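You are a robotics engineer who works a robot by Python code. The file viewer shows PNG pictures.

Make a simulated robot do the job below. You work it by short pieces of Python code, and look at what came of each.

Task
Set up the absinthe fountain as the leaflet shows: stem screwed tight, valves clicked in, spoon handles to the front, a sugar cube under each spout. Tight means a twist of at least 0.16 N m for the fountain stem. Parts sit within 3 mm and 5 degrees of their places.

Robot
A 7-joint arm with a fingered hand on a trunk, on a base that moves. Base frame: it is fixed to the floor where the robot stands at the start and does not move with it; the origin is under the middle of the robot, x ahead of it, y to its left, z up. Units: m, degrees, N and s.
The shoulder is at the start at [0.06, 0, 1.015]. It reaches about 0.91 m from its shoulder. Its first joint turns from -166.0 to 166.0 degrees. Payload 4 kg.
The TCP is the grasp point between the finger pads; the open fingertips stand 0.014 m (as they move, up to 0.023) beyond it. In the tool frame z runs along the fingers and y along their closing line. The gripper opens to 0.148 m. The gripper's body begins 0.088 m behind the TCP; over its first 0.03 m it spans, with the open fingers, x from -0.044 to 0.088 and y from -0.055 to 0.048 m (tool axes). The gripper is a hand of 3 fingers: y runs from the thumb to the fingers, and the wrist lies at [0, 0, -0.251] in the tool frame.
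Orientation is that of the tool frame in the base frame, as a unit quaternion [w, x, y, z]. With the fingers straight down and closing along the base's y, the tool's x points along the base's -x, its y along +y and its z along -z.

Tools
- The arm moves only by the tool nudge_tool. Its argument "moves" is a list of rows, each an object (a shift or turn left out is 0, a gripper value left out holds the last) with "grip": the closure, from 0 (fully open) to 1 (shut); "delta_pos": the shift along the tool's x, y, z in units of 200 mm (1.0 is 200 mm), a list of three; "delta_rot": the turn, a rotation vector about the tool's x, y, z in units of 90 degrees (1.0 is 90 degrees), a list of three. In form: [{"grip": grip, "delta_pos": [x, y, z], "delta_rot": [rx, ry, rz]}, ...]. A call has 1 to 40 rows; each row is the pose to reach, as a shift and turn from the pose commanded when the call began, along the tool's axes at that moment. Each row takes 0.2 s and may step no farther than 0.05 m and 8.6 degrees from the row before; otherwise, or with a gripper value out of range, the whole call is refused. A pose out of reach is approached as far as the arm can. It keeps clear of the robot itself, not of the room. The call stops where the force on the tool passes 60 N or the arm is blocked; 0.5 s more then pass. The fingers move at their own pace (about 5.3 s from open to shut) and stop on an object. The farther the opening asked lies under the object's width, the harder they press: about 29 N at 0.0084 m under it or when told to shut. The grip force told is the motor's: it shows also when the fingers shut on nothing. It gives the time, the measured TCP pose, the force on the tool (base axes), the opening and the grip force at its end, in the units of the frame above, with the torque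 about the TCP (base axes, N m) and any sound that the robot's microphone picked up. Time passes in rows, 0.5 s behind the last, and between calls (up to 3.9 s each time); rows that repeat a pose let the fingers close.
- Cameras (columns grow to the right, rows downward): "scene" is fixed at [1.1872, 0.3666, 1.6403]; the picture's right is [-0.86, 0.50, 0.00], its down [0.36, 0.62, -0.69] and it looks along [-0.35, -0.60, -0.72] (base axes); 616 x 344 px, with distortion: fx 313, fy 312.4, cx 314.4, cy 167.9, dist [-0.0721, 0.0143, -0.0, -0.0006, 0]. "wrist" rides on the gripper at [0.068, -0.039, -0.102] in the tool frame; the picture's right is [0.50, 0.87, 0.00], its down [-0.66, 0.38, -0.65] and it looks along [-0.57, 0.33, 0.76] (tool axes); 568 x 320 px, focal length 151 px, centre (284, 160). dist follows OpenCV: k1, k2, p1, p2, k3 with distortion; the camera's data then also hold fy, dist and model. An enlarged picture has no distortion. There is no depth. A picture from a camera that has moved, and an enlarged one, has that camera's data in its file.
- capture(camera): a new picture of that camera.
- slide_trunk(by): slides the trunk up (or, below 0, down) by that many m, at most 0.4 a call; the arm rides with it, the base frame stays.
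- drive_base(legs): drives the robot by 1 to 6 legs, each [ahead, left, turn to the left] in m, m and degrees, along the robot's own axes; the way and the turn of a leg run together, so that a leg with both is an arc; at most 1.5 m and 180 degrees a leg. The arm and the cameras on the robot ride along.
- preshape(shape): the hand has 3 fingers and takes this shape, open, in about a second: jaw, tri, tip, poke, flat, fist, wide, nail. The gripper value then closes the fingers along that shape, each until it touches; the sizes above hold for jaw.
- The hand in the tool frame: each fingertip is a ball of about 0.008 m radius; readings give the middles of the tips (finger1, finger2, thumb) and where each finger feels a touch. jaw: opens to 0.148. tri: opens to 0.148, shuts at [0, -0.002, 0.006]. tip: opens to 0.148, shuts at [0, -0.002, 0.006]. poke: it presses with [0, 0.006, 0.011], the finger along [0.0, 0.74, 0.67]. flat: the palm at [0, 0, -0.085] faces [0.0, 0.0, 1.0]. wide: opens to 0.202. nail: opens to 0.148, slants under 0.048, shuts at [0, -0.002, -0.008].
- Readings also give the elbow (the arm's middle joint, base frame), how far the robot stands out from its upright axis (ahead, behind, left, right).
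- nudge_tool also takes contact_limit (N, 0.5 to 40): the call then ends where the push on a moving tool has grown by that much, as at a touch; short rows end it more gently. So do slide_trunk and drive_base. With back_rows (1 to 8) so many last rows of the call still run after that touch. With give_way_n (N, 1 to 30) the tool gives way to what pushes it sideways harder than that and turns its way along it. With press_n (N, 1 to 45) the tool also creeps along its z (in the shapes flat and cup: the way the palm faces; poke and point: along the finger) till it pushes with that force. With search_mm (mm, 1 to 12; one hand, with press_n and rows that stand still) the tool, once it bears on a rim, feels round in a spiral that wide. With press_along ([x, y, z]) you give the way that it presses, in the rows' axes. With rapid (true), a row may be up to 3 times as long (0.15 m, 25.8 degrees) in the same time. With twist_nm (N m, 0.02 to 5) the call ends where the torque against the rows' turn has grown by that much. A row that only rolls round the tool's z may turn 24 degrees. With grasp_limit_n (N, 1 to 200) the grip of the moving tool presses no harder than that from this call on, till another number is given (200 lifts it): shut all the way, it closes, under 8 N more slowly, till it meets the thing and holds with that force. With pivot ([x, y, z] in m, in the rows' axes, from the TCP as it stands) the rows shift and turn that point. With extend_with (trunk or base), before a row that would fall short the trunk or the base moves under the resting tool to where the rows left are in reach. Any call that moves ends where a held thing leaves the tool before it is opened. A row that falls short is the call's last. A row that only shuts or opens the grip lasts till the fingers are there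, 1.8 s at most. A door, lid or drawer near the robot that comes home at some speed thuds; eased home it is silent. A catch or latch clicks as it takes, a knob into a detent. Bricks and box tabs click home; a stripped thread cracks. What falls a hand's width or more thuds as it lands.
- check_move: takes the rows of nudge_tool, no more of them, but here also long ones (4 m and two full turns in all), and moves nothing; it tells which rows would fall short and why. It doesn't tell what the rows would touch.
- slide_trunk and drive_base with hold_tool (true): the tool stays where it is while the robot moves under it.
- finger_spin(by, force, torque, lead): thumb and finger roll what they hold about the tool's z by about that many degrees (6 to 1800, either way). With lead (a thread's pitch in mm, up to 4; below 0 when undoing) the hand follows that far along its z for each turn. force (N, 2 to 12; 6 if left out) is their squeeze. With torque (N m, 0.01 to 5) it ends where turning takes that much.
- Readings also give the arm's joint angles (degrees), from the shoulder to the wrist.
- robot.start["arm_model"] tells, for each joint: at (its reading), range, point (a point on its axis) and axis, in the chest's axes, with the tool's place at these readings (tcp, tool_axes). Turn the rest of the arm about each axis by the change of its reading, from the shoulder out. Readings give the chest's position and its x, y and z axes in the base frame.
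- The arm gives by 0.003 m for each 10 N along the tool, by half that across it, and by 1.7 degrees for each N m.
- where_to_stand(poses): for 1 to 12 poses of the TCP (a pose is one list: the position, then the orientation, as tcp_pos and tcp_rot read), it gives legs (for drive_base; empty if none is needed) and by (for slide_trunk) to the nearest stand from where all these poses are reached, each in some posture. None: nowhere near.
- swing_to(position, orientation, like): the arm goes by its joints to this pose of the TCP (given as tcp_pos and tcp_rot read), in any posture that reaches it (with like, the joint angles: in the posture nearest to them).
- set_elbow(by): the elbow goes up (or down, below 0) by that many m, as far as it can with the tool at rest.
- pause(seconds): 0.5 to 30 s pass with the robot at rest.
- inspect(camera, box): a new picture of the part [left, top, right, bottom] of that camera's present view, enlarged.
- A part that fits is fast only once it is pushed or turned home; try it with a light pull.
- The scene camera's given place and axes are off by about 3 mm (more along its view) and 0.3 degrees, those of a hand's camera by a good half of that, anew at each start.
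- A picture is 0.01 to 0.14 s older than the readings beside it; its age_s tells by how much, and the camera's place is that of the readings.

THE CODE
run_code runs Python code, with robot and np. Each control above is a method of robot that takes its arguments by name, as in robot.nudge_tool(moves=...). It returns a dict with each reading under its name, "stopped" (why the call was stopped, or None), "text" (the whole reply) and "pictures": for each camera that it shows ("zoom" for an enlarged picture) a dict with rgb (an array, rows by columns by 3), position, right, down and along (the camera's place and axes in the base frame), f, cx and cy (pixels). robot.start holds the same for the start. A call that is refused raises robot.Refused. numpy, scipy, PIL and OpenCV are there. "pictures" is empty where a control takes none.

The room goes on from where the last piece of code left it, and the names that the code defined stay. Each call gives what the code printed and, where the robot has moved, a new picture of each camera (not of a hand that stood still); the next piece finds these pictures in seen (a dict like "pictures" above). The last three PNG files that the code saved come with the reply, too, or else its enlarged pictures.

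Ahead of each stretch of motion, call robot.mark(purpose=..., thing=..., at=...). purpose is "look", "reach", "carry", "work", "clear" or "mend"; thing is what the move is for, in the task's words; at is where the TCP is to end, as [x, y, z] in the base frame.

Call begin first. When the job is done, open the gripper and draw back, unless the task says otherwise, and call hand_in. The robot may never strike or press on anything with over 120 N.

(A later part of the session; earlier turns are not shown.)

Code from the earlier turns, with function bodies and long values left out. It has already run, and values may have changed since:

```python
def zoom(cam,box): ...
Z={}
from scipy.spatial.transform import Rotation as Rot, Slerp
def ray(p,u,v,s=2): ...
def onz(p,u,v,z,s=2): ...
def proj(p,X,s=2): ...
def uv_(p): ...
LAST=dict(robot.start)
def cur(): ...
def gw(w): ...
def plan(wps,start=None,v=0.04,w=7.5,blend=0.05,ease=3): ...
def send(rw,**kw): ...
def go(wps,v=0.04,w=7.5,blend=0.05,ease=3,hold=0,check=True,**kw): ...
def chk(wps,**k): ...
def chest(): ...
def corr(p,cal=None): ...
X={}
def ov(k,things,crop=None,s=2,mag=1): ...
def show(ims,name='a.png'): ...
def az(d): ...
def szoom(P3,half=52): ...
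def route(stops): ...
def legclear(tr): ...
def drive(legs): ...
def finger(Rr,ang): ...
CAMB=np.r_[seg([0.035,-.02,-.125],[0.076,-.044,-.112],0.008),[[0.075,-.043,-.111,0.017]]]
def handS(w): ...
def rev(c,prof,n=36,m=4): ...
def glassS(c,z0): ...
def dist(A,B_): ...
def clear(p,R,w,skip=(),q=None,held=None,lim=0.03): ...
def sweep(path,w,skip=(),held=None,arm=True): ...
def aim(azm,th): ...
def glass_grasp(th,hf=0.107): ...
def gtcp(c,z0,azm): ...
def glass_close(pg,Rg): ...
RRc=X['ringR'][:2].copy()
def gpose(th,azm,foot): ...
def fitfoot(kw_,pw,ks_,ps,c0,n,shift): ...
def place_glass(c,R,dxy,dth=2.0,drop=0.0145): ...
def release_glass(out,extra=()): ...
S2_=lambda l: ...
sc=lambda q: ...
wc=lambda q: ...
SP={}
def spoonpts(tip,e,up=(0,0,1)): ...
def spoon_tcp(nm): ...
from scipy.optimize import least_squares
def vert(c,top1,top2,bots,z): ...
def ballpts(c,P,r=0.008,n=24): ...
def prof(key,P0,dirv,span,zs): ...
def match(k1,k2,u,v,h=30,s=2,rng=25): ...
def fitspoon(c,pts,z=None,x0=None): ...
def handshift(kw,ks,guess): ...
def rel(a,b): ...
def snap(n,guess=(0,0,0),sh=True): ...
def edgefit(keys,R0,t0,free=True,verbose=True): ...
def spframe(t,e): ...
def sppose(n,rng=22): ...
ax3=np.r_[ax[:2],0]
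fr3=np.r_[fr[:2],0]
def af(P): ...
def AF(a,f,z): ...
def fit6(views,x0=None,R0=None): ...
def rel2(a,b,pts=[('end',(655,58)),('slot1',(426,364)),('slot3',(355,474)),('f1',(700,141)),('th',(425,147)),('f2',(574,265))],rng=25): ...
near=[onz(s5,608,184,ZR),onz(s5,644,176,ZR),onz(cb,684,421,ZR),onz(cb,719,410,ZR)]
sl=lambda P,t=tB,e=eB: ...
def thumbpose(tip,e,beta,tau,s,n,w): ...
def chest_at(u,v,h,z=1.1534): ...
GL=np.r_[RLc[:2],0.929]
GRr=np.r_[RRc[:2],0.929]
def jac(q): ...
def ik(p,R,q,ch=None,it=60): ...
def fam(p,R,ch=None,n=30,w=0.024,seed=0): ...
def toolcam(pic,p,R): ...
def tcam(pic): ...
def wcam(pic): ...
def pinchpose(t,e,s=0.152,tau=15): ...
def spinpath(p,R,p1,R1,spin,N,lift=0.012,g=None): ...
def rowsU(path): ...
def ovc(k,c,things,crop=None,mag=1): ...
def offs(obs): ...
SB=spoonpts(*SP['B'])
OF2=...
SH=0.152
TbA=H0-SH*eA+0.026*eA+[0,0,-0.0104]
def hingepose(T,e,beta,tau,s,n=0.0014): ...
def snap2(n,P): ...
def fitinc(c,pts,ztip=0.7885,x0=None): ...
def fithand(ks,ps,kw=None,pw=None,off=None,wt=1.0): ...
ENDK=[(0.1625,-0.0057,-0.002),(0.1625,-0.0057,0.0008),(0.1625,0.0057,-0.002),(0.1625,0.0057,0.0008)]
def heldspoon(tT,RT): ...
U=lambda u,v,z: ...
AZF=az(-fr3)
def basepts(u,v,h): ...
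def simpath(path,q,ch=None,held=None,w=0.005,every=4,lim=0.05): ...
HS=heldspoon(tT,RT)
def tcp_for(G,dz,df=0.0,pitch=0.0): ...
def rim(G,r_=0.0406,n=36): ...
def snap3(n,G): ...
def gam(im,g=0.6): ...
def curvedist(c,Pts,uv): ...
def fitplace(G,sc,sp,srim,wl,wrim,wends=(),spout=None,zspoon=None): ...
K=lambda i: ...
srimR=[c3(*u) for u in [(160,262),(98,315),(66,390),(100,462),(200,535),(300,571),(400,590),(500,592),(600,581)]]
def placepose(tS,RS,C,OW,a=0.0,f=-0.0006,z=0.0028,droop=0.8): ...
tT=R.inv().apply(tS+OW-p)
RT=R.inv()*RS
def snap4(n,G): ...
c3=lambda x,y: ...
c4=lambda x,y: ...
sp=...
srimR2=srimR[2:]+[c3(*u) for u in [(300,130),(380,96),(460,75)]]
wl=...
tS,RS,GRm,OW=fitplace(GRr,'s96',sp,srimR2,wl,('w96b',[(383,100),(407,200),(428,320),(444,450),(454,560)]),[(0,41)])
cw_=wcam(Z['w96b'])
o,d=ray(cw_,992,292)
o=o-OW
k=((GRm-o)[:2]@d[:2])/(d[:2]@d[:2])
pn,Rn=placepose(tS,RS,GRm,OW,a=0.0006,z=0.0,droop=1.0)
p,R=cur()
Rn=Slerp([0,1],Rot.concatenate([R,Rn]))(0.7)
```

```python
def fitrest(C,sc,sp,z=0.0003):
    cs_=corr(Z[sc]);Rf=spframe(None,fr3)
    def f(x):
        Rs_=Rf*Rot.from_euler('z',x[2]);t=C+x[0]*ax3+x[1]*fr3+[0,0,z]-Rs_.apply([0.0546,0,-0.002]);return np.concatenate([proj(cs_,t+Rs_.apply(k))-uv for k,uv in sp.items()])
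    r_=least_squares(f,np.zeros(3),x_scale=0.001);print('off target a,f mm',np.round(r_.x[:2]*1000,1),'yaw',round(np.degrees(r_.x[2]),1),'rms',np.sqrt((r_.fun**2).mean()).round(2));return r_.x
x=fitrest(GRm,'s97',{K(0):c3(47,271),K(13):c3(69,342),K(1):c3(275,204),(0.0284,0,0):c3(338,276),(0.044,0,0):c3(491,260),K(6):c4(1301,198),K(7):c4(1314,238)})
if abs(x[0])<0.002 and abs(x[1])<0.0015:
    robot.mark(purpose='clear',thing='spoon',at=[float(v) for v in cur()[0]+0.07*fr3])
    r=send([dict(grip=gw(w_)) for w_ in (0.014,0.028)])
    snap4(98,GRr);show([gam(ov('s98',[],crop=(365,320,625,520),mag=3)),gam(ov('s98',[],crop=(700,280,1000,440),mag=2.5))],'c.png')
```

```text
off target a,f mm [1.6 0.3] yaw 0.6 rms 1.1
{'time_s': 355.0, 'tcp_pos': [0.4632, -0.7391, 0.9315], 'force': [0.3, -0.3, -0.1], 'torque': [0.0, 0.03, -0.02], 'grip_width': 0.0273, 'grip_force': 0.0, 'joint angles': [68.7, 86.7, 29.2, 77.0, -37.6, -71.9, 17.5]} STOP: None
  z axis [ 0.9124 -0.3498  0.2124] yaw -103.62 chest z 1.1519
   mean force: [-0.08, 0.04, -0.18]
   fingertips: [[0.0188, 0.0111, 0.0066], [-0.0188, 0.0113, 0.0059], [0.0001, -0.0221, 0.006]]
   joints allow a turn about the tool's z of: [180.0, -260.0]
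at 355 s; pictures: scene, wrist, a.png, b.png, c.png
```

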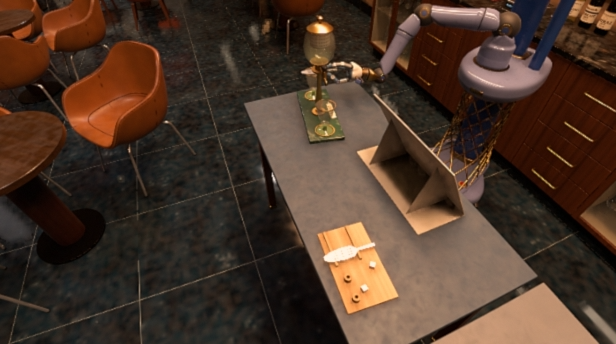

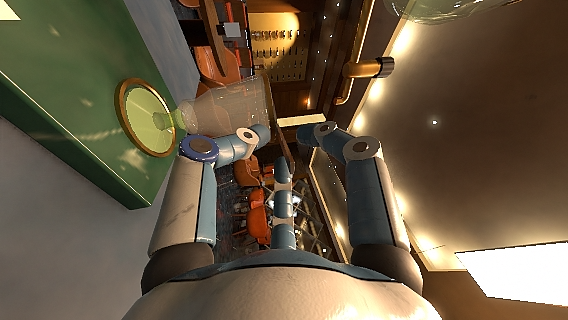

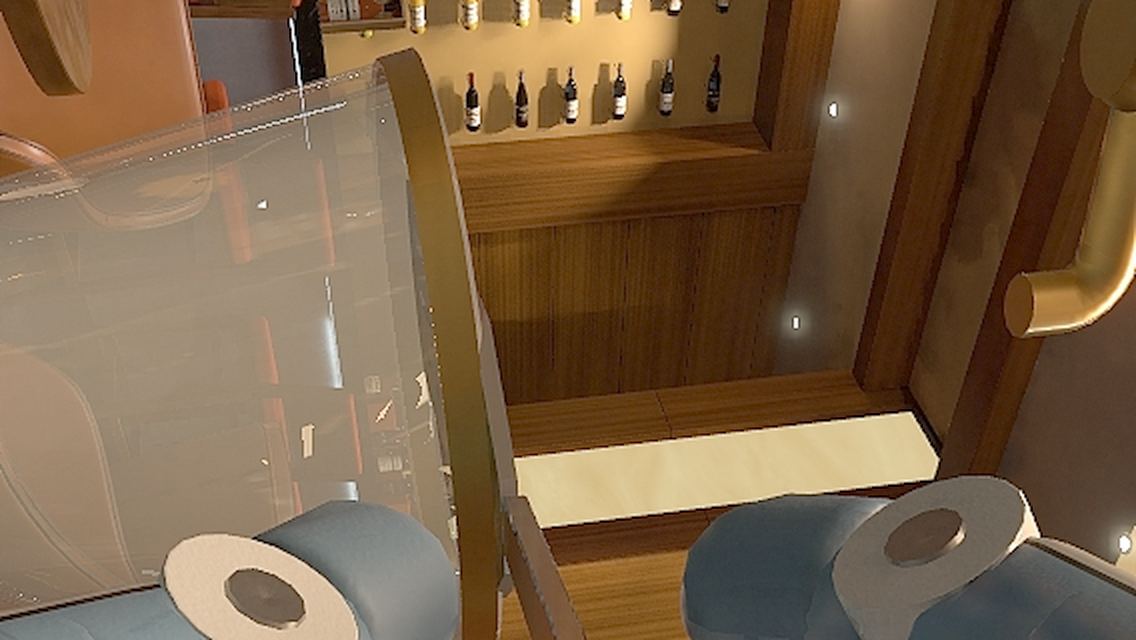

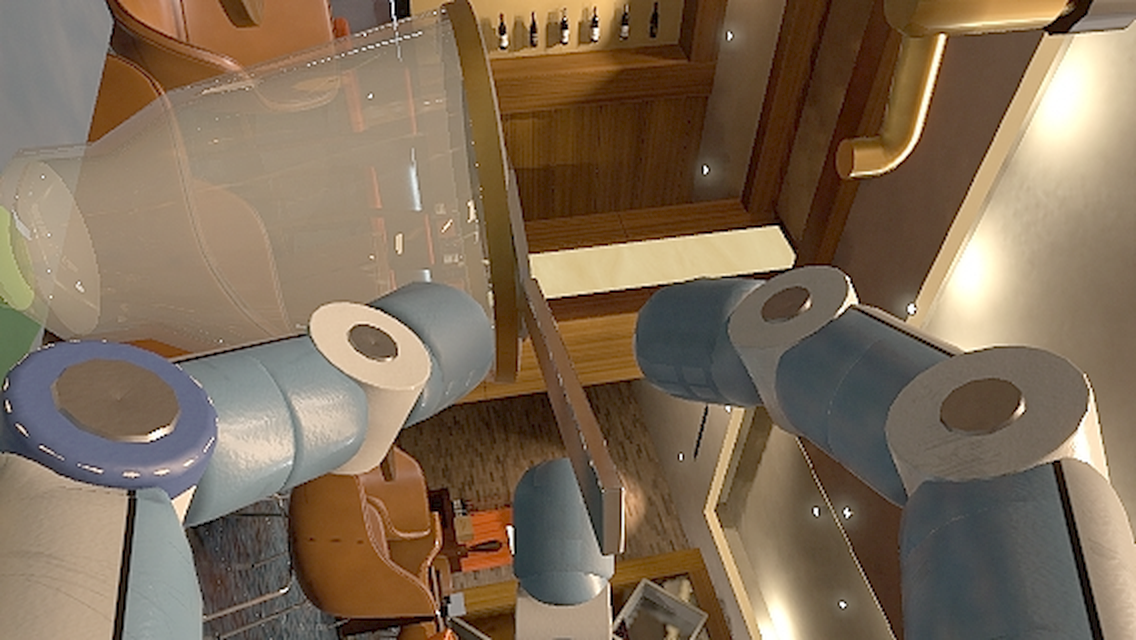

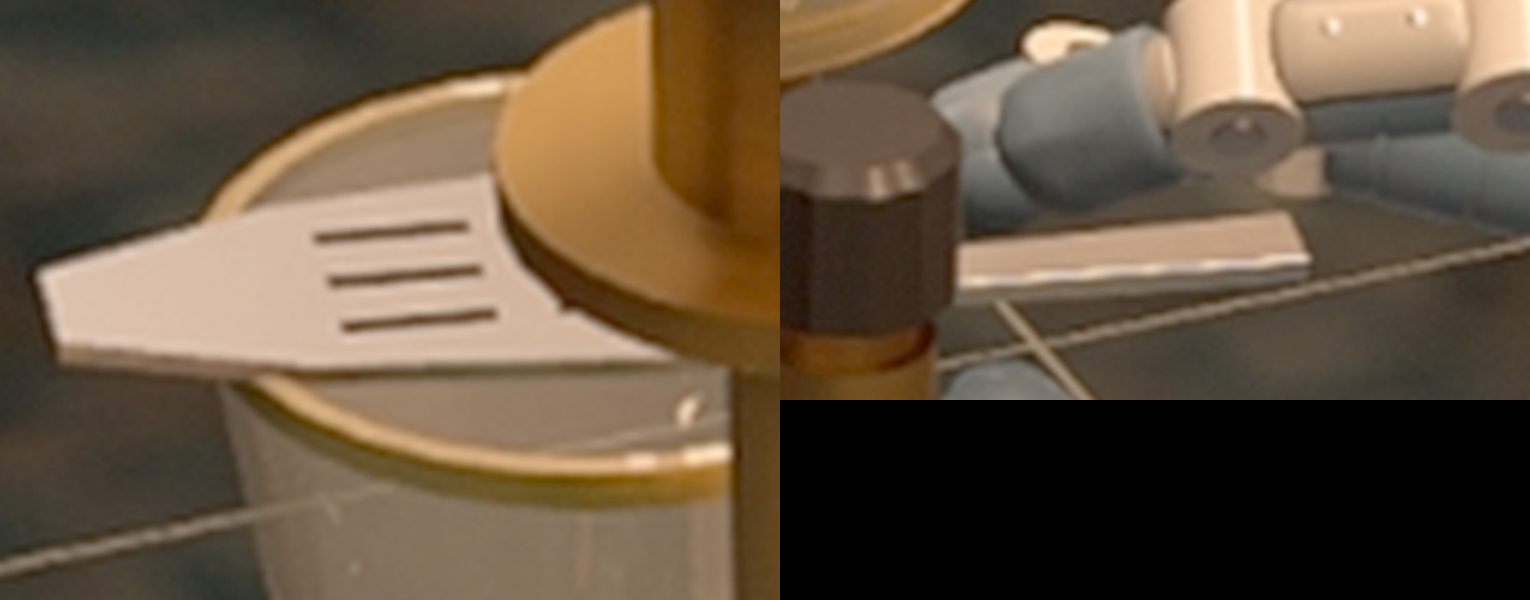

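```python
sp={K(0):c3(36,272),K(13):c3(57,346),K(1):c3(265,209),(0.0284,0,0):c3(328,282),(0.044,0,0):c3(483,270),K(6):c4(1286,213),K(7):c4(1309,260)}
x=fitrest(GRm,'s98',sp)
wl=[('w98',dict(zip(ENDK,[(603,489),(624,488),(603,553),(622,551)]))),('w98b',{(0.1032,-0.0039,-0.002):(503,498),(0.1032,-0.0039,0.0008):(525,496)})]
tS,RS,GRm2,OW=fitplace(GRr,'s98',sp,srimR2,wl,('w98',[(483,40),(497,110),(508,200),(515,300),(516,360)]),[(0,0),(1,381)])
cw_=wcam(Z['w98b']);o,d=ray(cw_,1019,306);o=o-OW;k=((GRm-o)[:2]@d[:2])/(d[:2]@d[:2]);print('spout vs rim centre',af(o+k*d)-af(GRm2),(o+k*d)[2])
Z['w98r']=zoom('wrist',[96,66,216,164]);cw_=wcam(Z['w98r'])
print(X['ringR'],X['ringL'])
show([gam(ovc('w98r',cw_,[rim(np.r_[RRc[:2],X['ringR'][2]],X['ringR'][3])+OW]),0.8)],'a.png')
Z['s98r']=szoom(np.r_[RRc[:2],0.85],40);show([gam(ov('s98r',[rim(np.r_[RRc[:2],X['ringR'][2]],X['ringR'][3]),rim(GRm2)],crop=(380,60,860,600),mag=2))],'b.png')
```

```text
off target a,f mm [ 3.2 -1.2] yaw -0.5 rms 0.74
s54 a,f,z mm [ 2.4 -1.6 -0.2] +- [0.4 0.3 0.3] roll,droop,yaw [ 0.2  0.1 -0.6] +- [0.9 0.1 0.3] wrist off [-0.4 -1.4  1.6] rim vs ring a,f [-2.8  1. ] rms 0.8
spout vs rim centre [ 0.0018 -0.0007] 1.0164439508756553
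[ 0.5401 -0.7612  0.8029  0.0414] [ 0.6311 -0.5066  0.8029  0.0415]
at 355 s; pictures: a.png, b.png
```

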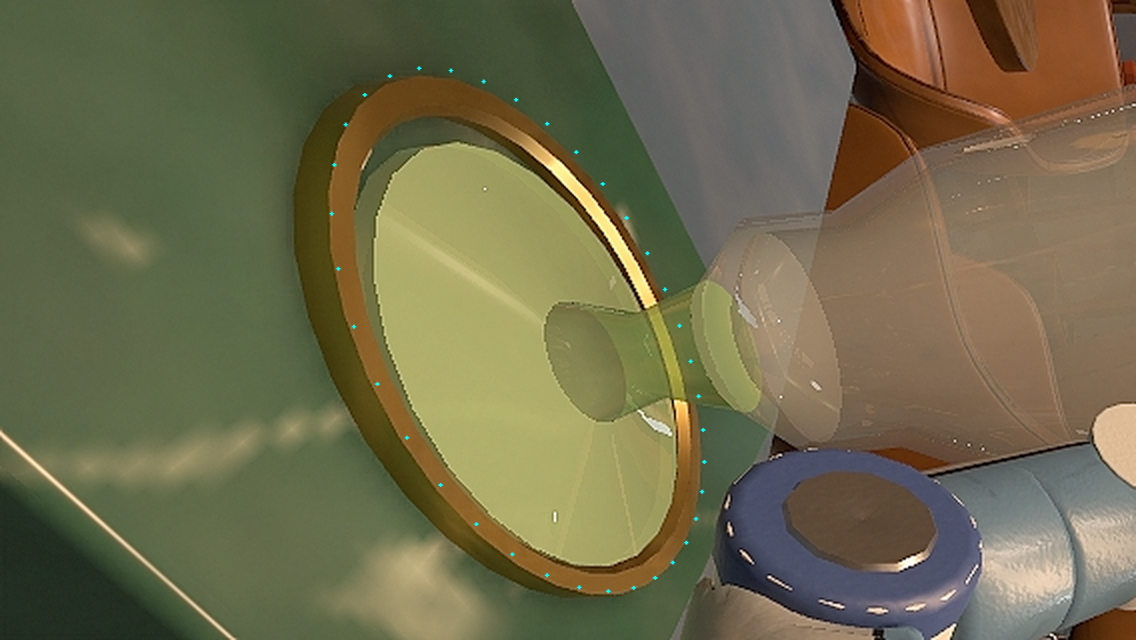

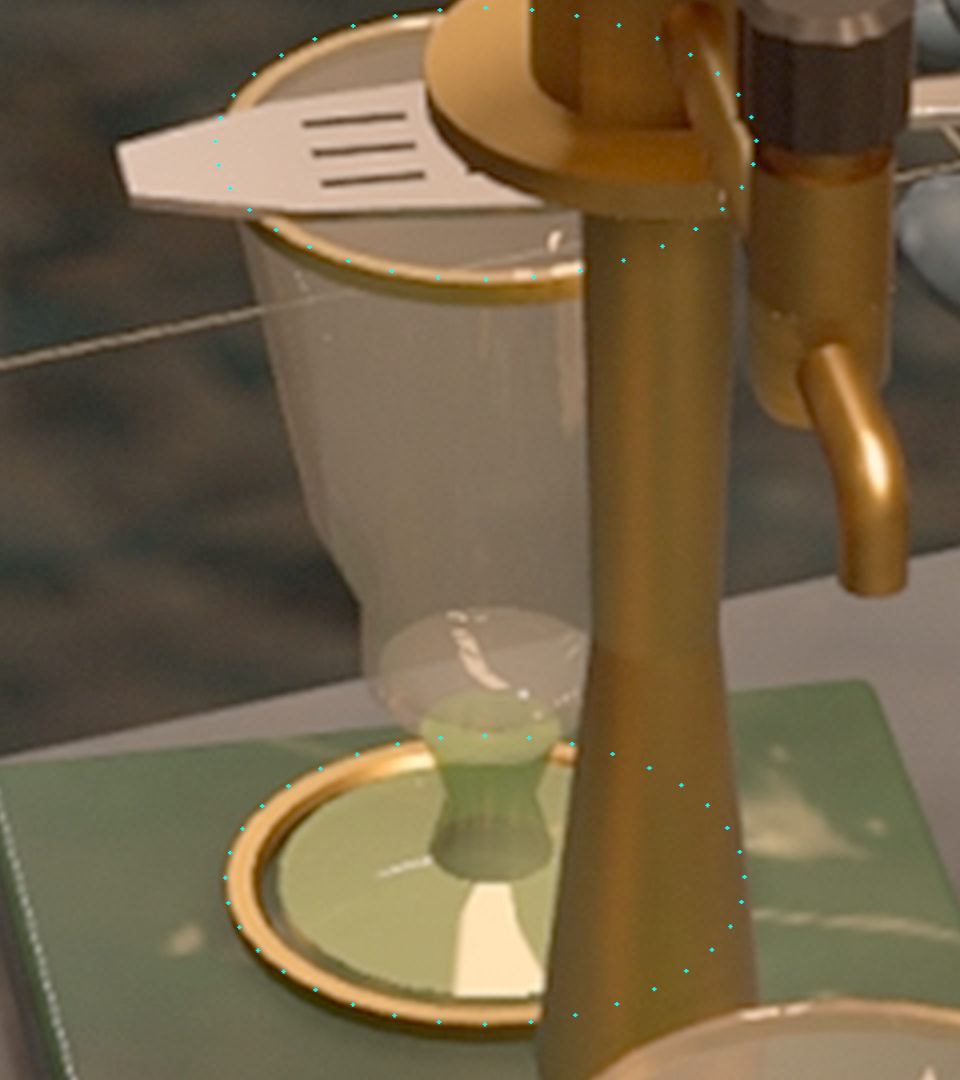

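```python
p,R=cur();tgt=p-0.003*ax3+0.0006*fr3
robot.mark(purpose='mend',thing='spoon',at=[float(v) for v in tgt])
r=send([dict(grip=gw(0.010),delta_pos=list(map(float,R.inv().apply([0,0,-0.0005])/0.2)))],grasp_limit_n=3)
r=send([dict(grip=1.0)],grasp_limit_n=3)
r=go([(cur()[0]+tgt-p,None,None)],v=0.003)
def restshift(k0,k1,pts=[(500,413,26),(392,422,18),(895,374,16)]):
    cs_=corr(Z[k1])
    for u,v,h in pts:
        m=match(k0,k1,u,v,h,rng=16);print((u,v),np.round((af(onz(cs_,*m[:2],0.931))-af(onz(cs_,u,v,0.931)))*1000,1),round(m[2],2))
snap4(99,GRr);show([gam(ov('s99',[],crop=(365,320,625,520),mag=3)),gam(ov('s99',[],crop=(700,280,1000,440),mag=2.5))],'c.png');restshift('s98','s99')
```

```text
{'time_s': 356.3, 'tcp_pos': [0.4632, -0.7391, 0.9314], 'force': [-0.4, -0.4, 0.2], 'torque': [0.03, 0.01, 0.02], 'grip_width': 0.0105, 'grip_force': 0.0, 'joint angles': [68.7, 86.7, 29.2, 77.0, -37.6, -71.9, 17.5]} STOP: None
  z axis [ 0.9128 -0.3498  0.2107] yaw -103.67 chest z 1.1519
   fingertips: [[0.0098, 0.0049, 0.0052], [-0.0114, 0.0059, 0.0047], [-0.0002, -0.0117, 0.0059]]
   joints allow a turn about the tool's z of: [180.0, -260.0]
{'time_s': 357.4, 'tcp_pos': [0.4632, -0.7391, 0.9314], 'force': [-0.2, -0.8, -0.7], 'torque': [0.01, 0.04, 0.01], 'grip_width': 0.0002, 'grip_force': 3.1, 'joint angles': [68.7, 86.7, 29.2, 77.0, -37.6, -71.9, 17.5]} STOP: None
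  z axis [ 0.9128 -0.3498  0.2107] yaw -103.67 chest z 1.1519
   mean force: [0.08, -0.03, 0.11]
   fingertips: [[0.0081, 0.0048, 0.0064], [-0.007, 0.0036, 0.0053], [-0.0003, -0.0086, 0.0061]]
   touch: [[0.005, 0.0008, 0.0047], -, [0.0021, -0.0029, 0.0067]]
   joints allow a turn about the tool's z of: [180.0, -260.0]
{'time_s': 358.5, 'tcp_pos': [0.4637, -0.7399, 0.9305], 'force': [-0.5, 0.4, 0.1], 'torque': [0.01, 0.01, -0.03], 'grip_width': 0.0001, 'grip_force': 3.7, 'joint angles': [68.9, 86.7, 29.1, 77.0, -37.8, -71.9, 17.8]} STOP: None
  z axis [ 0.9128 -0.3498  0.2107] yaw -103.67 chest z 1.1519
   fingertips: [[0.0081, 0.0048, 0.0064], [-0.007, 0.0036, 0.0053], [-0.0003, -0.0086, 0.0061]]
   touch: [[0.0052, -0.0005, 0.0051], [-0.0015, 0.0001, 0.0051], [0.0023, -0.0021, 0.0071]]
   joints allow a turn about the tool's z of: [180.0, -260.0]
(500, 413) [-3.2  0.3] 0.97
(392, 422) [-2.3  0.5] 1.0
(895, 374) [-6.3  1.9] 0.79
at 359 s; pictures: scene, wrist, a.png, b.png, c.png
```

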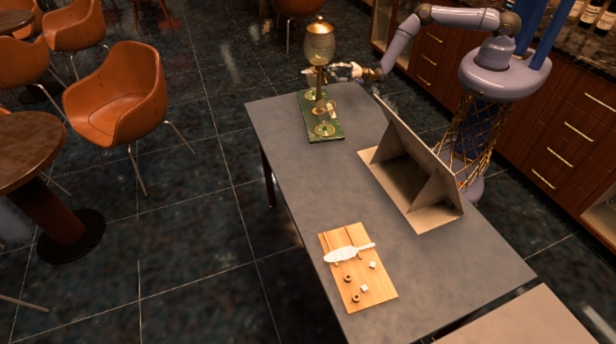

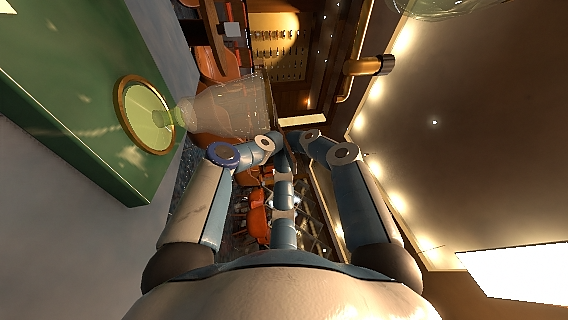

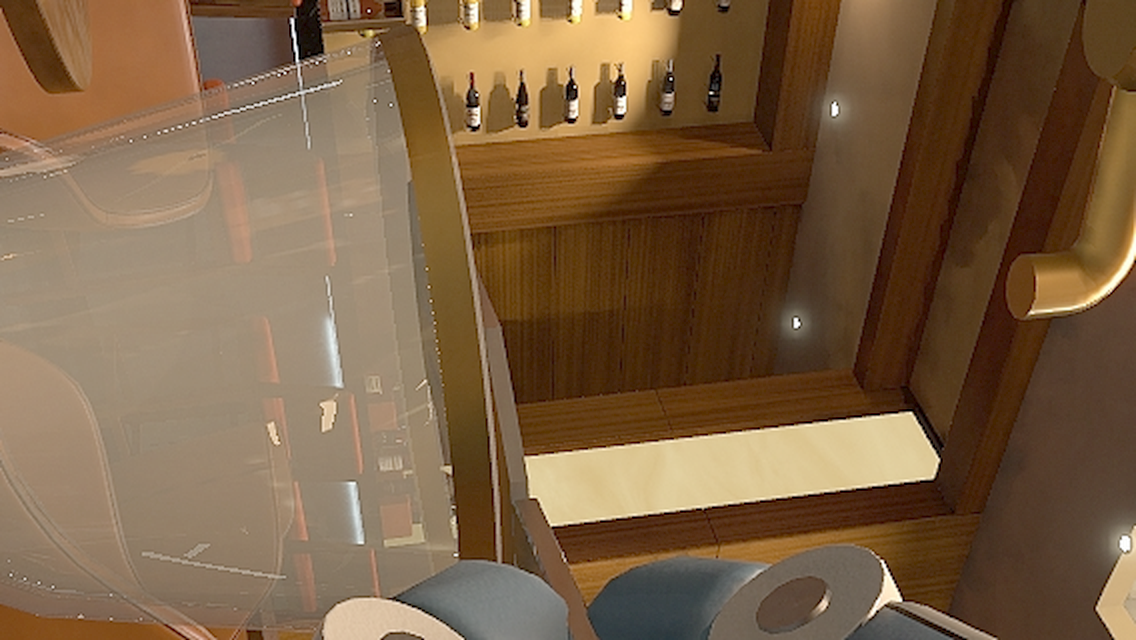

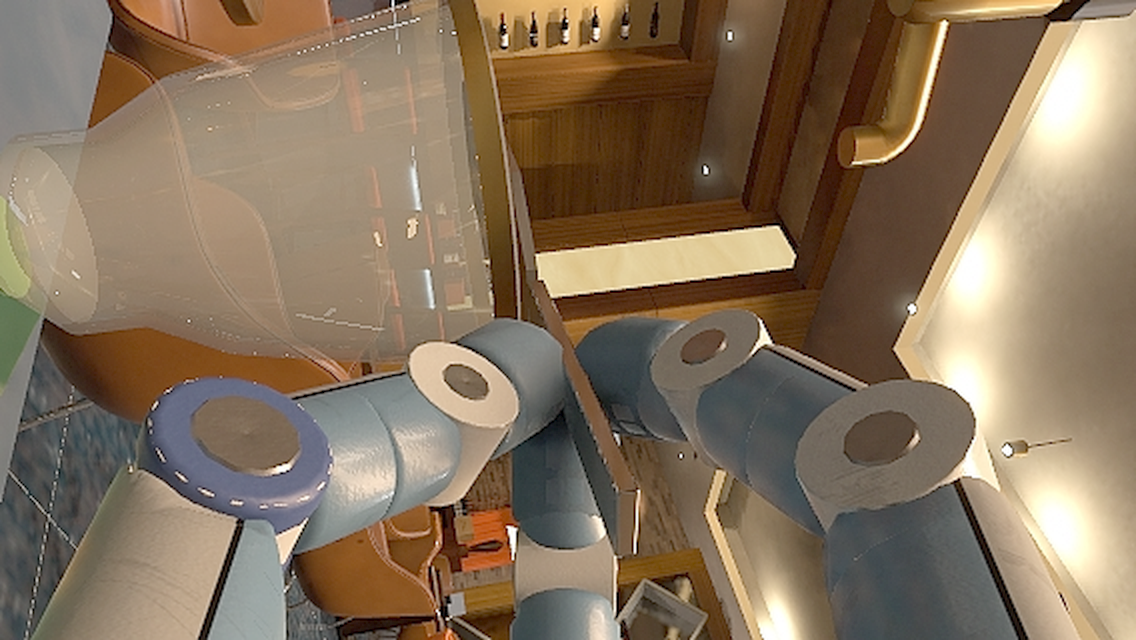

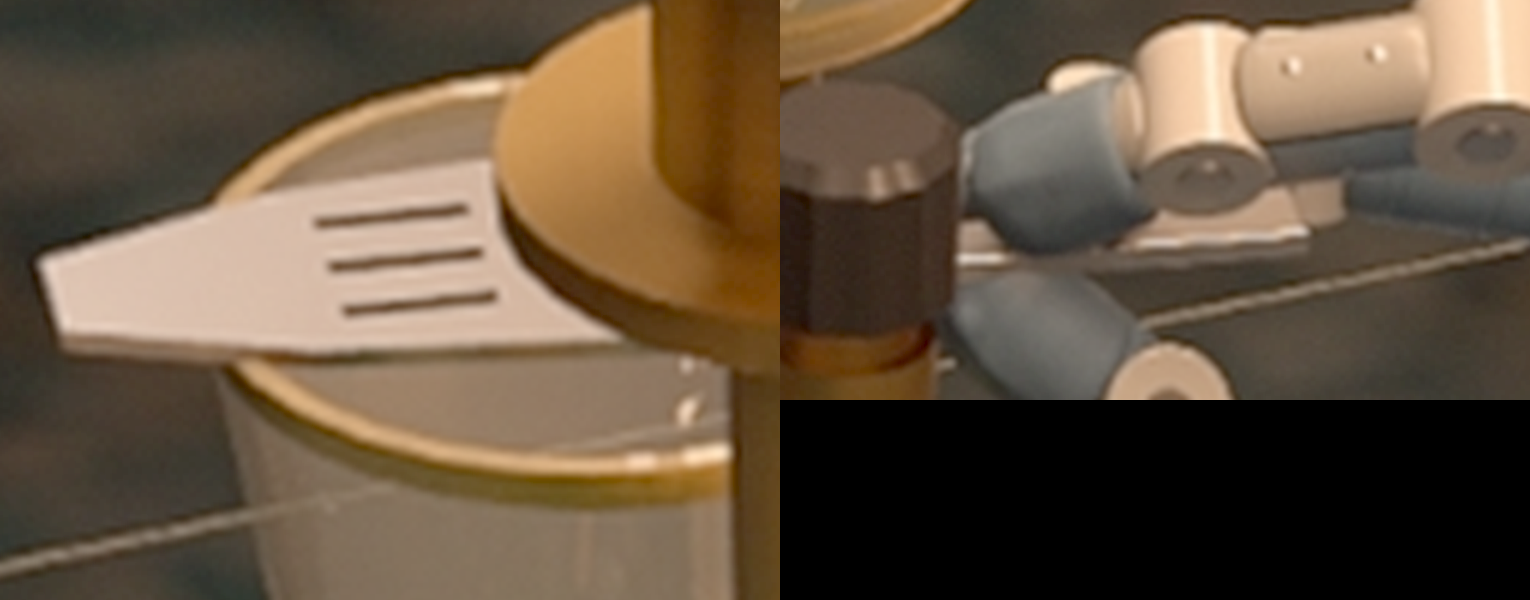

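```python
robot.mark(purpose='clear',thing='spoon',at=[float(v) for v in cur()[0]+0.07*fr3])
r=send([dict(grip=gw(0.028))])
snap4(100,GRr);show([gam(ov('s100',[],crop=(365,320,625,520),mag=3)),gam(ov('s100',[],crop=(700,280,1000,440),mag=2.5))],'c.png');restshift('s98','s100',[(500,413,26),(392,422,18),(905,374,16),(520,478,18)])
```

```text
{'time_s': 359.9, 'tcp_pos': [0.4637, -0.7399, 0.9306], 'force': [0.4, -0.6, 1.2], 'torque': [-0.02, -0.04, 0.0], 'grip_width': 0.0292, 'grip_force': 0.1, 'joint angles': [68.9, 86.7, 29.1, 77.0, -37.8, -71.9, 17.8]} STOP: None
  z axis [ 0.9124 -0.3498  0.2124] yaw -103.62 chest z 1.1519
   mean force: [-0.1, -0.12, -0.22]
   fingertips: [[0.0187, 0.011, 0.0059], [-0.0186, 0.0106, 0.0057], [0.0004, -0.0222, 0.0057]]
   joints allow a turn about the tool's z of: [180.0, -260.0]
(500, 413) [-2.7 -0.6] 0.98
(392, 422) [-3.  -0.4] 1.0
(905, 374) [-1.2 -0.5] 0.99
(520, 478) [ 0. -0.] 1.0
at 360 s; pictures: scene, wrist, a.png, b.png, c.png
```

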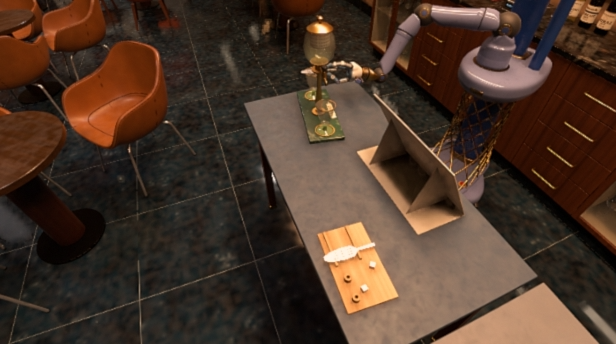

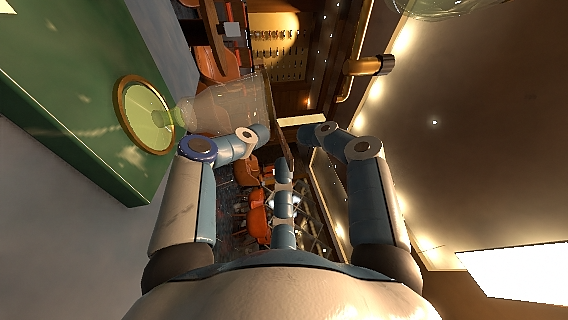

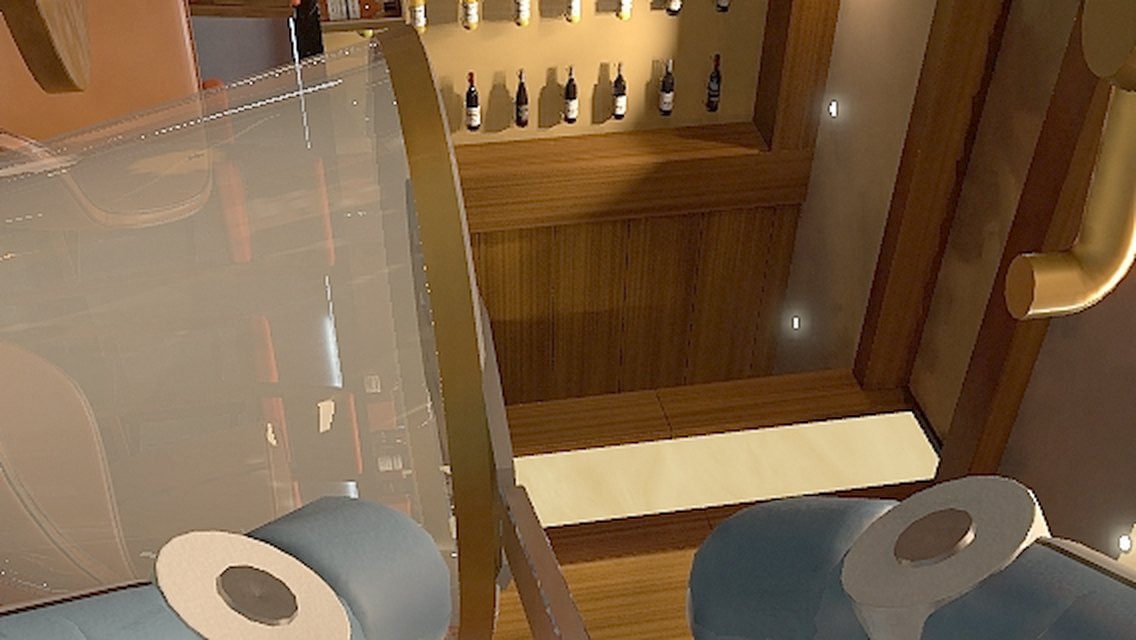

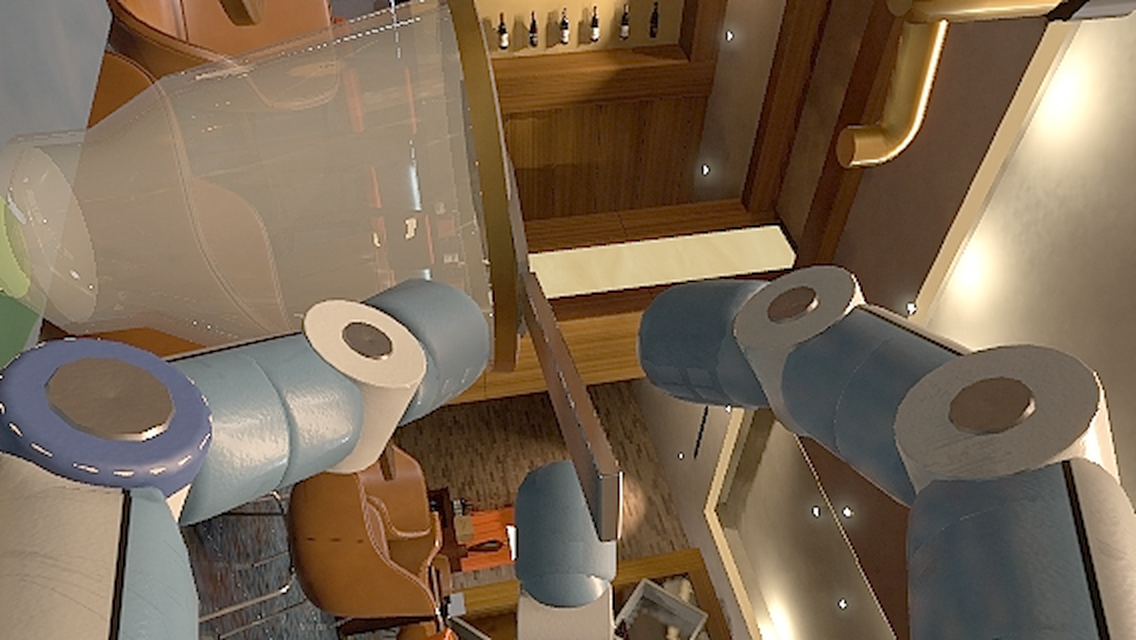

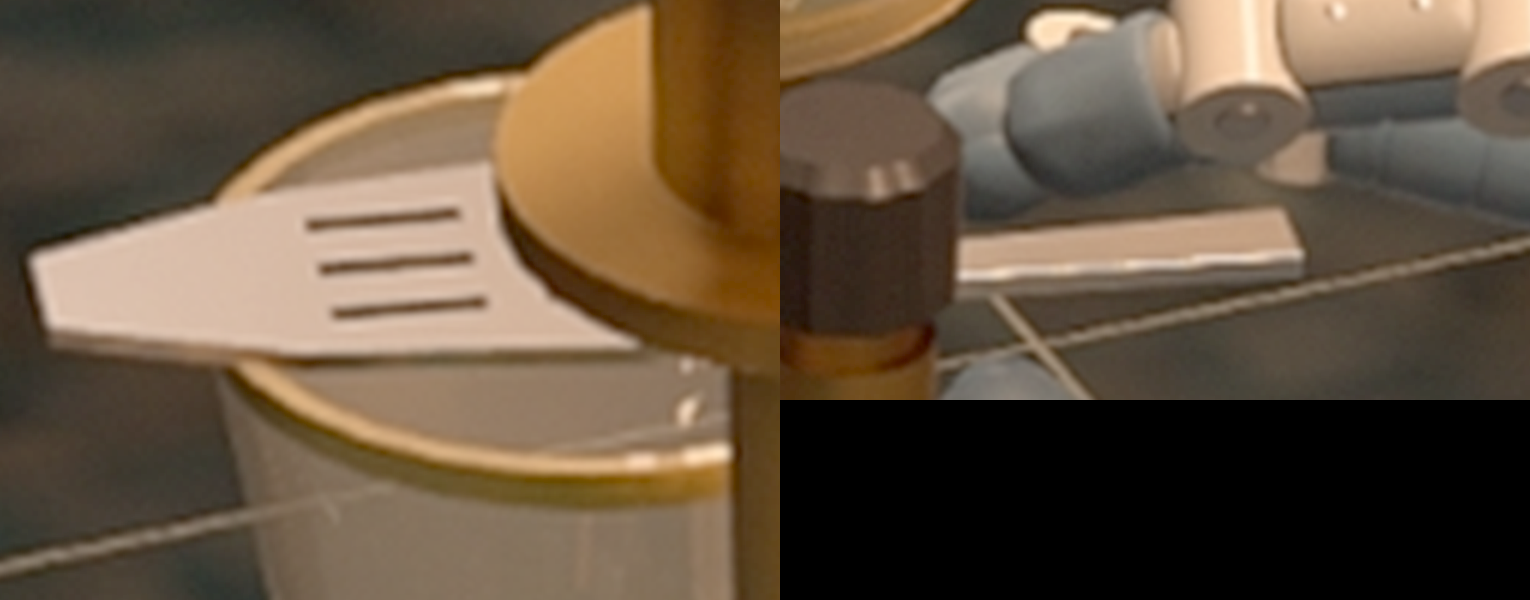

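```python
p,R=cur();qn=np.array(LAST['joint angles']);tB,eB=SP['B']
w3=[(p+0.065*fr3,R,None),(AF(-0.08,0.19,1.05),aim(AZF,75),None),(U(0.09,0.46,1.15),aim(-14,55),gw(0.024))]
path=chk(w3,v=0.035,w=5,blend=0.015);q1_=simpath(path,qn,w=0.028,every=20)
pB,RB=pinchpose(tB+OF2,eB);TbB=np.r_[(tB+OF2+0.0326*eB)[:2],TbA[2]]
for b in [(-0.146,0.62,12.1),(-0.146,0.70,12.1),(-0.146,0.80,12.1)]:
    print('==',b);ch=chest_at(*b);d=ch[0]-chest()[0];d[2]=0;s0=(w3[-1][0]+d,w3[-1][1]);print(uv_(s0[0]),[clear(w3[-1][0]+d*k,s0[1],0.024,lim=0.06) for k in np.linspace(0,1,6)])
    w4=[(pB+[0.02,0,0.13],aim(az(-eB),22),None),(pB,RB,None),(*hingepose(TbB,eB,18,22,SH),None),(*thumbpose(TbB,eB,45,33,0.131,-0.008,0.019),None),(U(0.46,0.90,0.94),aim(-12,45),None)]
    q=simpath(plan(w4,start=s0,v=0.04,w=6,blend=0.002),q1_,ch,every=5)
    w5=[(U(0.47,0.85,1.06),aim(-12,55),None),(U(0.42,0.56,1.16),aim(-17,70),None),(U(0.16,0.42,1.14),aim(AZF,78),None),(*tcp_for(GL,0.05,0.11,5),None),(*tcp_for(GL,0.0,0.0,0),None)]
    q=simpath(plan(w5,start=w4[-1][:2],v=0.03,w=4),q,ch,held=HS,every=6)
```

```text
21 rows: every row is in reach
fingertips at the last pose, as now bent (base frame): [[0.426, -0.358, 1.156], [0.417, -0.394, 1.156], [0.403, -0.371, 1.129]]
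0 [ 70.  86.  29.  80. -38. -74.  17.] 0.0
20 [ 24.  12.  19. 119.  77. -20. -67.] 0.0
{'f1-gR': (45.2, 0), 'f2-gR': (40.9, 0), 'th-gR': (34.0, 0)}
== (-0.146, 0.62, 12.1)
[0.4755 0.7023] [{}, {}, {}, {}, {}, {}]
0 [ 23.  13.  20. 119.  80. -21. -69.] 0.0
5 [ 14.  32.  27. 108. 108. -33. -89.] 0.0
10 [  7.  56.  30.  92. 116. -38. -95.] 0.0
15 [ -3.  50.  16.  98.  96. -30. -70.] 0.0
18 [ -9.  44.   9. 104.  78. -33. -50.] 0.0
{'body-leaflet': (37.5, 13), 'arm-leaflet': (37.5, 13)}
0 [ -9.  43.   9. 105.  77. -33. -49.] 0.1
6 [ -3.  23.   7. 120.  63. -33. -41.] 0.0
12 [ 16.   9.   3. 137.  25. -33. -16.] 0.0
17 [ 39.  -0.   2. 147. -11. -38.   6.] 7.9
18 [ 63.  -3.  20. 147. -23. -36.  15.] 26.7
19 [ 94.  -5.  42. 147. -39. -39.  28.] 43.0
20 [125. -11.  62. 147. -55. -48.  41.] 56.3
21 [149. -18.  72. 147. -65. -63.  47.] 65.9
22 [164. -19.  78. 147. -71. -73.  45.] 71.6
23 [164.  -1.  74. 147. -80. -63.  37.] 73.2
24 [164.   8.  68. 147. -87. -61.  33.] 71.4
25 [164.  18.  64. 147. -92. -58.  27.] 68.7
26 [164.  29.  61. 147. -95. -54.  23.] 66.2
27 [164.  39.  59. 147. -97. -50.  20.] 62.8
28 [164.  49.  56. 147. -98. -47.  15.] 57.9
29 [164.  57.  53. 147. -99. -45.  11.] 51.2
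30 [164.  64.  49. 147. -99. -44.   8.] 42.7
31 [164.  70.  46. 147. -99. -45.   5.] 32.6
32 [164.  74.  42. 147. -99. -45.   3.] 21.4
33 [164.  78.  40. 147. -98. -46.   1.] 9.7
36 [159.  91.  36. 139. -98. -48.  -1.] 0.0
40 [148. 106.  41. 126. -95. -48.  -5.] 0.2
{'held-pipeL': (43.8, 35), 'cam-leaflet': (0.1, 38), 'held-gL': (2.5, 40), 'body-leaflet': (37.9, 38), 'th-gL': (23.2, 40), 'f1-gL': (28.7, 40), 'f2-gL': (26.4, 40)}
== (-0.146, 0.7, 12.1)
[0.4755 0.7823] [{}, {}, {}, {}, {}, {}]
0 [ 24.  13.  20. 119.  80. -20. -69.] 0.0
5 [ 18.  32.  26. 110. 110. -29. -94.] 0.0
10 [ 14.  56.  24. 100. 112. -28. -96.] 0.0
15 [ -1.  42.   7. 111.  70. -24. -46.] 0.1
17 [ -0.  40.   9. 114.  61. -30. -38.] 0.0
{'body-leaflet': (38.6, 12), 'arm-leaflet': (38.7, 12)}
0 [ -0.  39.   8. 115.  60. -30. -38.] 0.1
6 [ 10.  20.   8. 126.  45. -30. -30.] 0.0
12 [ 36.   9.   7. 137.  -0. -31.  -1.] 0.0
18 [ 57.   3.  -2. 145. -40. -46.  20.] 0.0
19 [ 63.   3.  -2. 147. -46. -50.  23.] 3.4
20 [ 75.   3.   3. 147. -54. -53.  25.] 11.1
21 [ 89.   4.   9. 147. -62. -57.  26.] 15.7
22 [102.   6.  16. 147. -68. -60.  26.] 17.3
23 [114.   7.  20. 147. -73. -64.  25.] 15.9
24 [122.  10.  23. 147. -78. -66.  24.] 12.0
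25 [127.  13.  24. 147. -81. -68.  20.] 7.9
26 [130.  18.  24. 147. -81. -69.  18.] 4.7
27 [131.  23.  24. 147. -82. -71.  16.] 1.2
30 [132.  41.  21. 143. -83. -75.  12.] 0.0
36 [129.  71.  21. 128. -85. -81.  13.] 0.0
40 [121.  83.  26. 115. -80. -80.  12.] 0.1
{'held-pipeL': (43.8, 35), 'cam-leaflet': (0.1, 38), 'held-gL': (2.5, 40), 'body-leaflet': (37.9, 38), 'th-gL': (23.2, 40), 'f1-gL': (28.7, 40), 'f2-gL': (26.4, 40)}
== (-0.146, 0.8, 12.1)
[0.4755 0.8823] [{}, {}, {}, {}, {}, {}]
0 [ 24.  13.  19. 119.  79. -19. -69.] 0.0
5 [  27.   32.   25.  114.  114.  -22. -104.] 0.0
10 [ 14.  49.   9. 112.  99. -12. -86.] 0.1
15 [ 22.  39.  19. 121.  44. -29. -36.] 0.0
16 [ 23.  38.  19. 122.  42. -31. -34.] 0.0
{'body-leaflet': (38.2, 11), 'arm-leaflet': (38.2, 11)}
0 [ 23.  37.  20. 122.  42. -31. -34.] 0.1
6 [ 41.  19.  24. 130.  23. -27. -23.] 0.0
12 [ 76.  15.  33. 131. -24. -29.   7.] 0.0
18 [100.  15.  30. 132. -58. -43.  26.] 0.0
24 [119.  20.  18. 131. -82. -64.  29.] 0.0
30 [125.  44.  16. 124. -85. -76.  28.] 0.0
36 [123.  70.  18. 110. -83. -83.  31.] 0.0
40 [115.  81.  22.  97. -79. -81.  30.] 0.1
{'held-pipeL': (43.8, 35), 'cam-leaflet': (0.1, 38), 'held-gL': (2.5, 40), 'body-leaflet': (37.9, 38), 'th-gL': (23.2, 40), 'f1-gL': (28.7, 40), 'f2-gL': (26.4, 40)}
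at 360 s; pictures: scene, wrist
```

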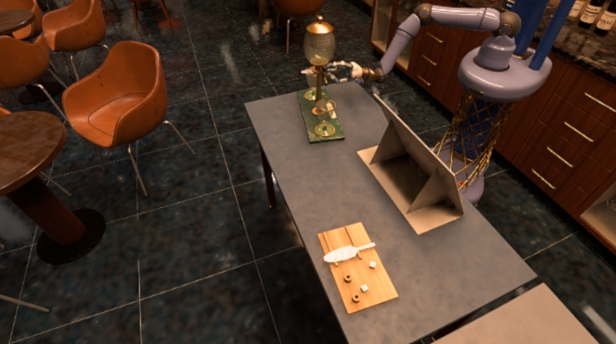

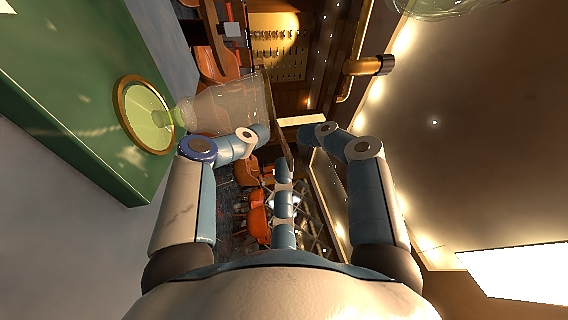

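```python
R0s=Rot.from_matrix(np.array([[0,0,-1],[-1,0,0],[0,1,0]]).T);tTA,RTA=tT.copy(),RT
for roll in (31,0,-31):
    RT=R0s*Rot.from_euler('XY',[roll,-13],degrees=True);tT=np.array([0,-0.002,0.0057])-RT.apply([0.128,0,0])
    print(roll,[clear(*tcp_for(GL,dz,df),0.028,lim=0.06,skip=('gL',)) for dz,df in ((0,0),(0,0.045),(0.03,0.02))],'cam z',(lambda p_,R_:(p_+R_.apply(CAMB[:,:3]))[:,2].min()-0.017)(*tcp_for(GL,0)))
tT,RT=tTA,RTA
r=go(w3,v=0.035,w=5,blend=0.015)
assert not r['stopped']
robot.mark(purpose='reach',thing='spoon',at=[float(v) for v in pB])
legs,tr=route([(-0.15,0.80,12.1)]);print(legs,legclear(tr))
```

```text
31 [{'body-leaflet': 45.2, 'cam-leaflet': 14.0}, {'body-leaflet': 38.6, 'cam-leaflet': 3.5}, {'body-leaflet': 42.4, 'cam-leaflet': 5.7}] cam z 0.8871296492321467
0 [{'body-leaflet': 57.8, 'cam-leaflet': 43.6}, {'f1-leaflet': 56.5, 'body-leaflet': 53.3, 'cam-leaflet': 13.1}, {'body-leaflet': 56.7, 'cam-leaflet': 18.7}] cam z 0.8465997181827472
-31 [{'body-leaflet': 40.8}, {'f1-leaflet': 52.2, 'body-leaflet': 41.6, 'cam-leaflet': 47.9}, {'f1-leaflet': 58.4, 'body-leaflet': 45.4, 'cam-leaflet': 55.1}] cam z 0.8143052743907273
{'time_s': 364.6, 'tcp_pos': [0.4101, -0.3737, 1.1517], 'force': [-1.1, 0.0, 0.1], 'torque': [0.01, 0.0, 0.0], 'grip_width': 0.0245, 'grip_force': 0.1, 'joint angles': [23.2, 11.5, 18.2, 119.5, 76.6, -19.6, -66.3]} STOP: None
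  z axis [ 0.795  -0.2045 -0.5711] yaw -104.46 chest z 1.153
   fingertips: [[0.0169, 0.01, 0.0053], [-0.0166, 0.0097, 0.0058], [-0.0002, -0.0206, 0.0063]]
   joints allow a turn about the tool's z of: [240.0, -110.0]
[[0.503495728689673, 0.26786464250953373, 0.0]] [0.0728]
at 365 s; pictures: scene, wrist
```

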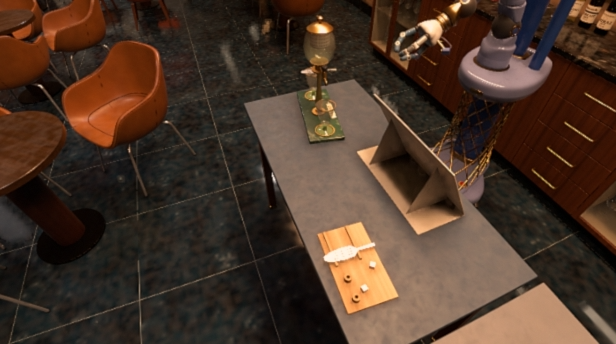

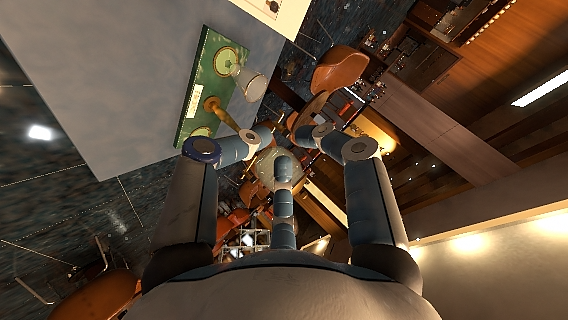

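```python
Z['s101']=szoom(GRr+0.02*fr3+[0,0,0.01],40);restshift('s100','s101',[(500,409,26),(390,418,18),(903,372,16)])
legs,tr=route([(-0.16,0.795,12.1)]);r=drive(legs)
assert not r['stopped']
pB,RB=pinchpose(tB+OF2,eB)
w4=[(pB+[0.015,0,0.10],aim(az(-eB),19),None),(pB+[0,0,0.016],RB,None)]
path=chk(w4,v=0.035,w=6,blend=0.04);simpath(path,np.array(LAST['joint angles']),w=0.024)
r=go(w4,v=0.035,w=6,blend=0.04)
Z['w102']=zoom('wrist',[204,110,364,235]);Z['w102b']=zoom('wrist',[262,20,472,180]);Z['s102']=szoom(np.array([0.83,0.03,0.81]),44)
show([ovc('w102',wcam(Z['w102']),[SB+OF2,np.array(near)+OF2])],'a.png');show([ovc('w102b',wcam(Z['w102b']),[SB+OF2,np.array(near)+OF2,np.array([X['cu1%d'%i] for i in range(4)])+OF2])],'b.png');show([ov('s102',[SB])],'c.png')
```

```text
(500, 409) [0. 0.] 1.0
(390, 418) [ 0. -0.] 1.0
(903, 372) [ 0.1 -0. ] 0.99
{'time_s': 368.7, 'tcp_pos': [0.8382, -0.0111, 1.1511], 'force': [0.7, -0.3, -0.4], 'torque': [-0.02, 0.02, 0.0], 'grip_width': 0.0245, 'grip_force': 0.1, 'joint angles': [23.3, 11.5, 18.3, 119.5, 76.4, -19.6, -66.2]} STOP: None
  z axis [ 0.7968 -0.1996 -0.5704] yaw -104.2 chest z 1.1517
   fingertips: [[0.0169, 0.01, 0.0053], [-0.0166, 0.0097, 0.0058], [-0.0002, -0.0206, 0.0063]]
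  base [0.2083, -0.0101, 12.2] [-0.1599  0.7911] [0.642, 0.348, 0.312, 0.306]
12 rows: every row is in reach
fingertips at the last pose, as now bent (base frame): [[0.801, 0.047, 0.815], [0.794, 0.014, 0.815], [0.769, 0.036, 0.807]]
0 [ 23.  12.  18. 119.  79. -19. -69.] 0.0
4 [ 23.  25.  20. 116. 104. -20. -93.] 0.0
8 [  27.   45.   27.  107.  118.  -26. -110.] 0.0
11 [  24.   53.   22.  104.  113.  -22. -106.] 0.2
{}
{'time_s': 371.6, 'tcp_pos': [0.7864, 0.0324, 0.8184], 'force': [-0.9, -0.3, -0.3], 'torque': [0.01, -0.01, -0.02], 'grip_width': 0.0245, 'grip_force': 0.1, 'joint angles': [24.7, 53.6, 22.9, 104.4, 111.1, -22.9, -104.5]} STOP: None
  z axis [ 0.2537 -0.0548 -0.9657] yaw -101.97 chest z 1.1517
   fingertips: [[0.0169, 0.01, 0.0053], [-0.0166, 0.0097, 0.0058], [-0.0002, -0.0206, 0.0063]]
   joints allow a turn about the tool's z of: [320.0, -70.0]
at 372 s; pictures: scene, wrist, a.png, b.png, c.png
```

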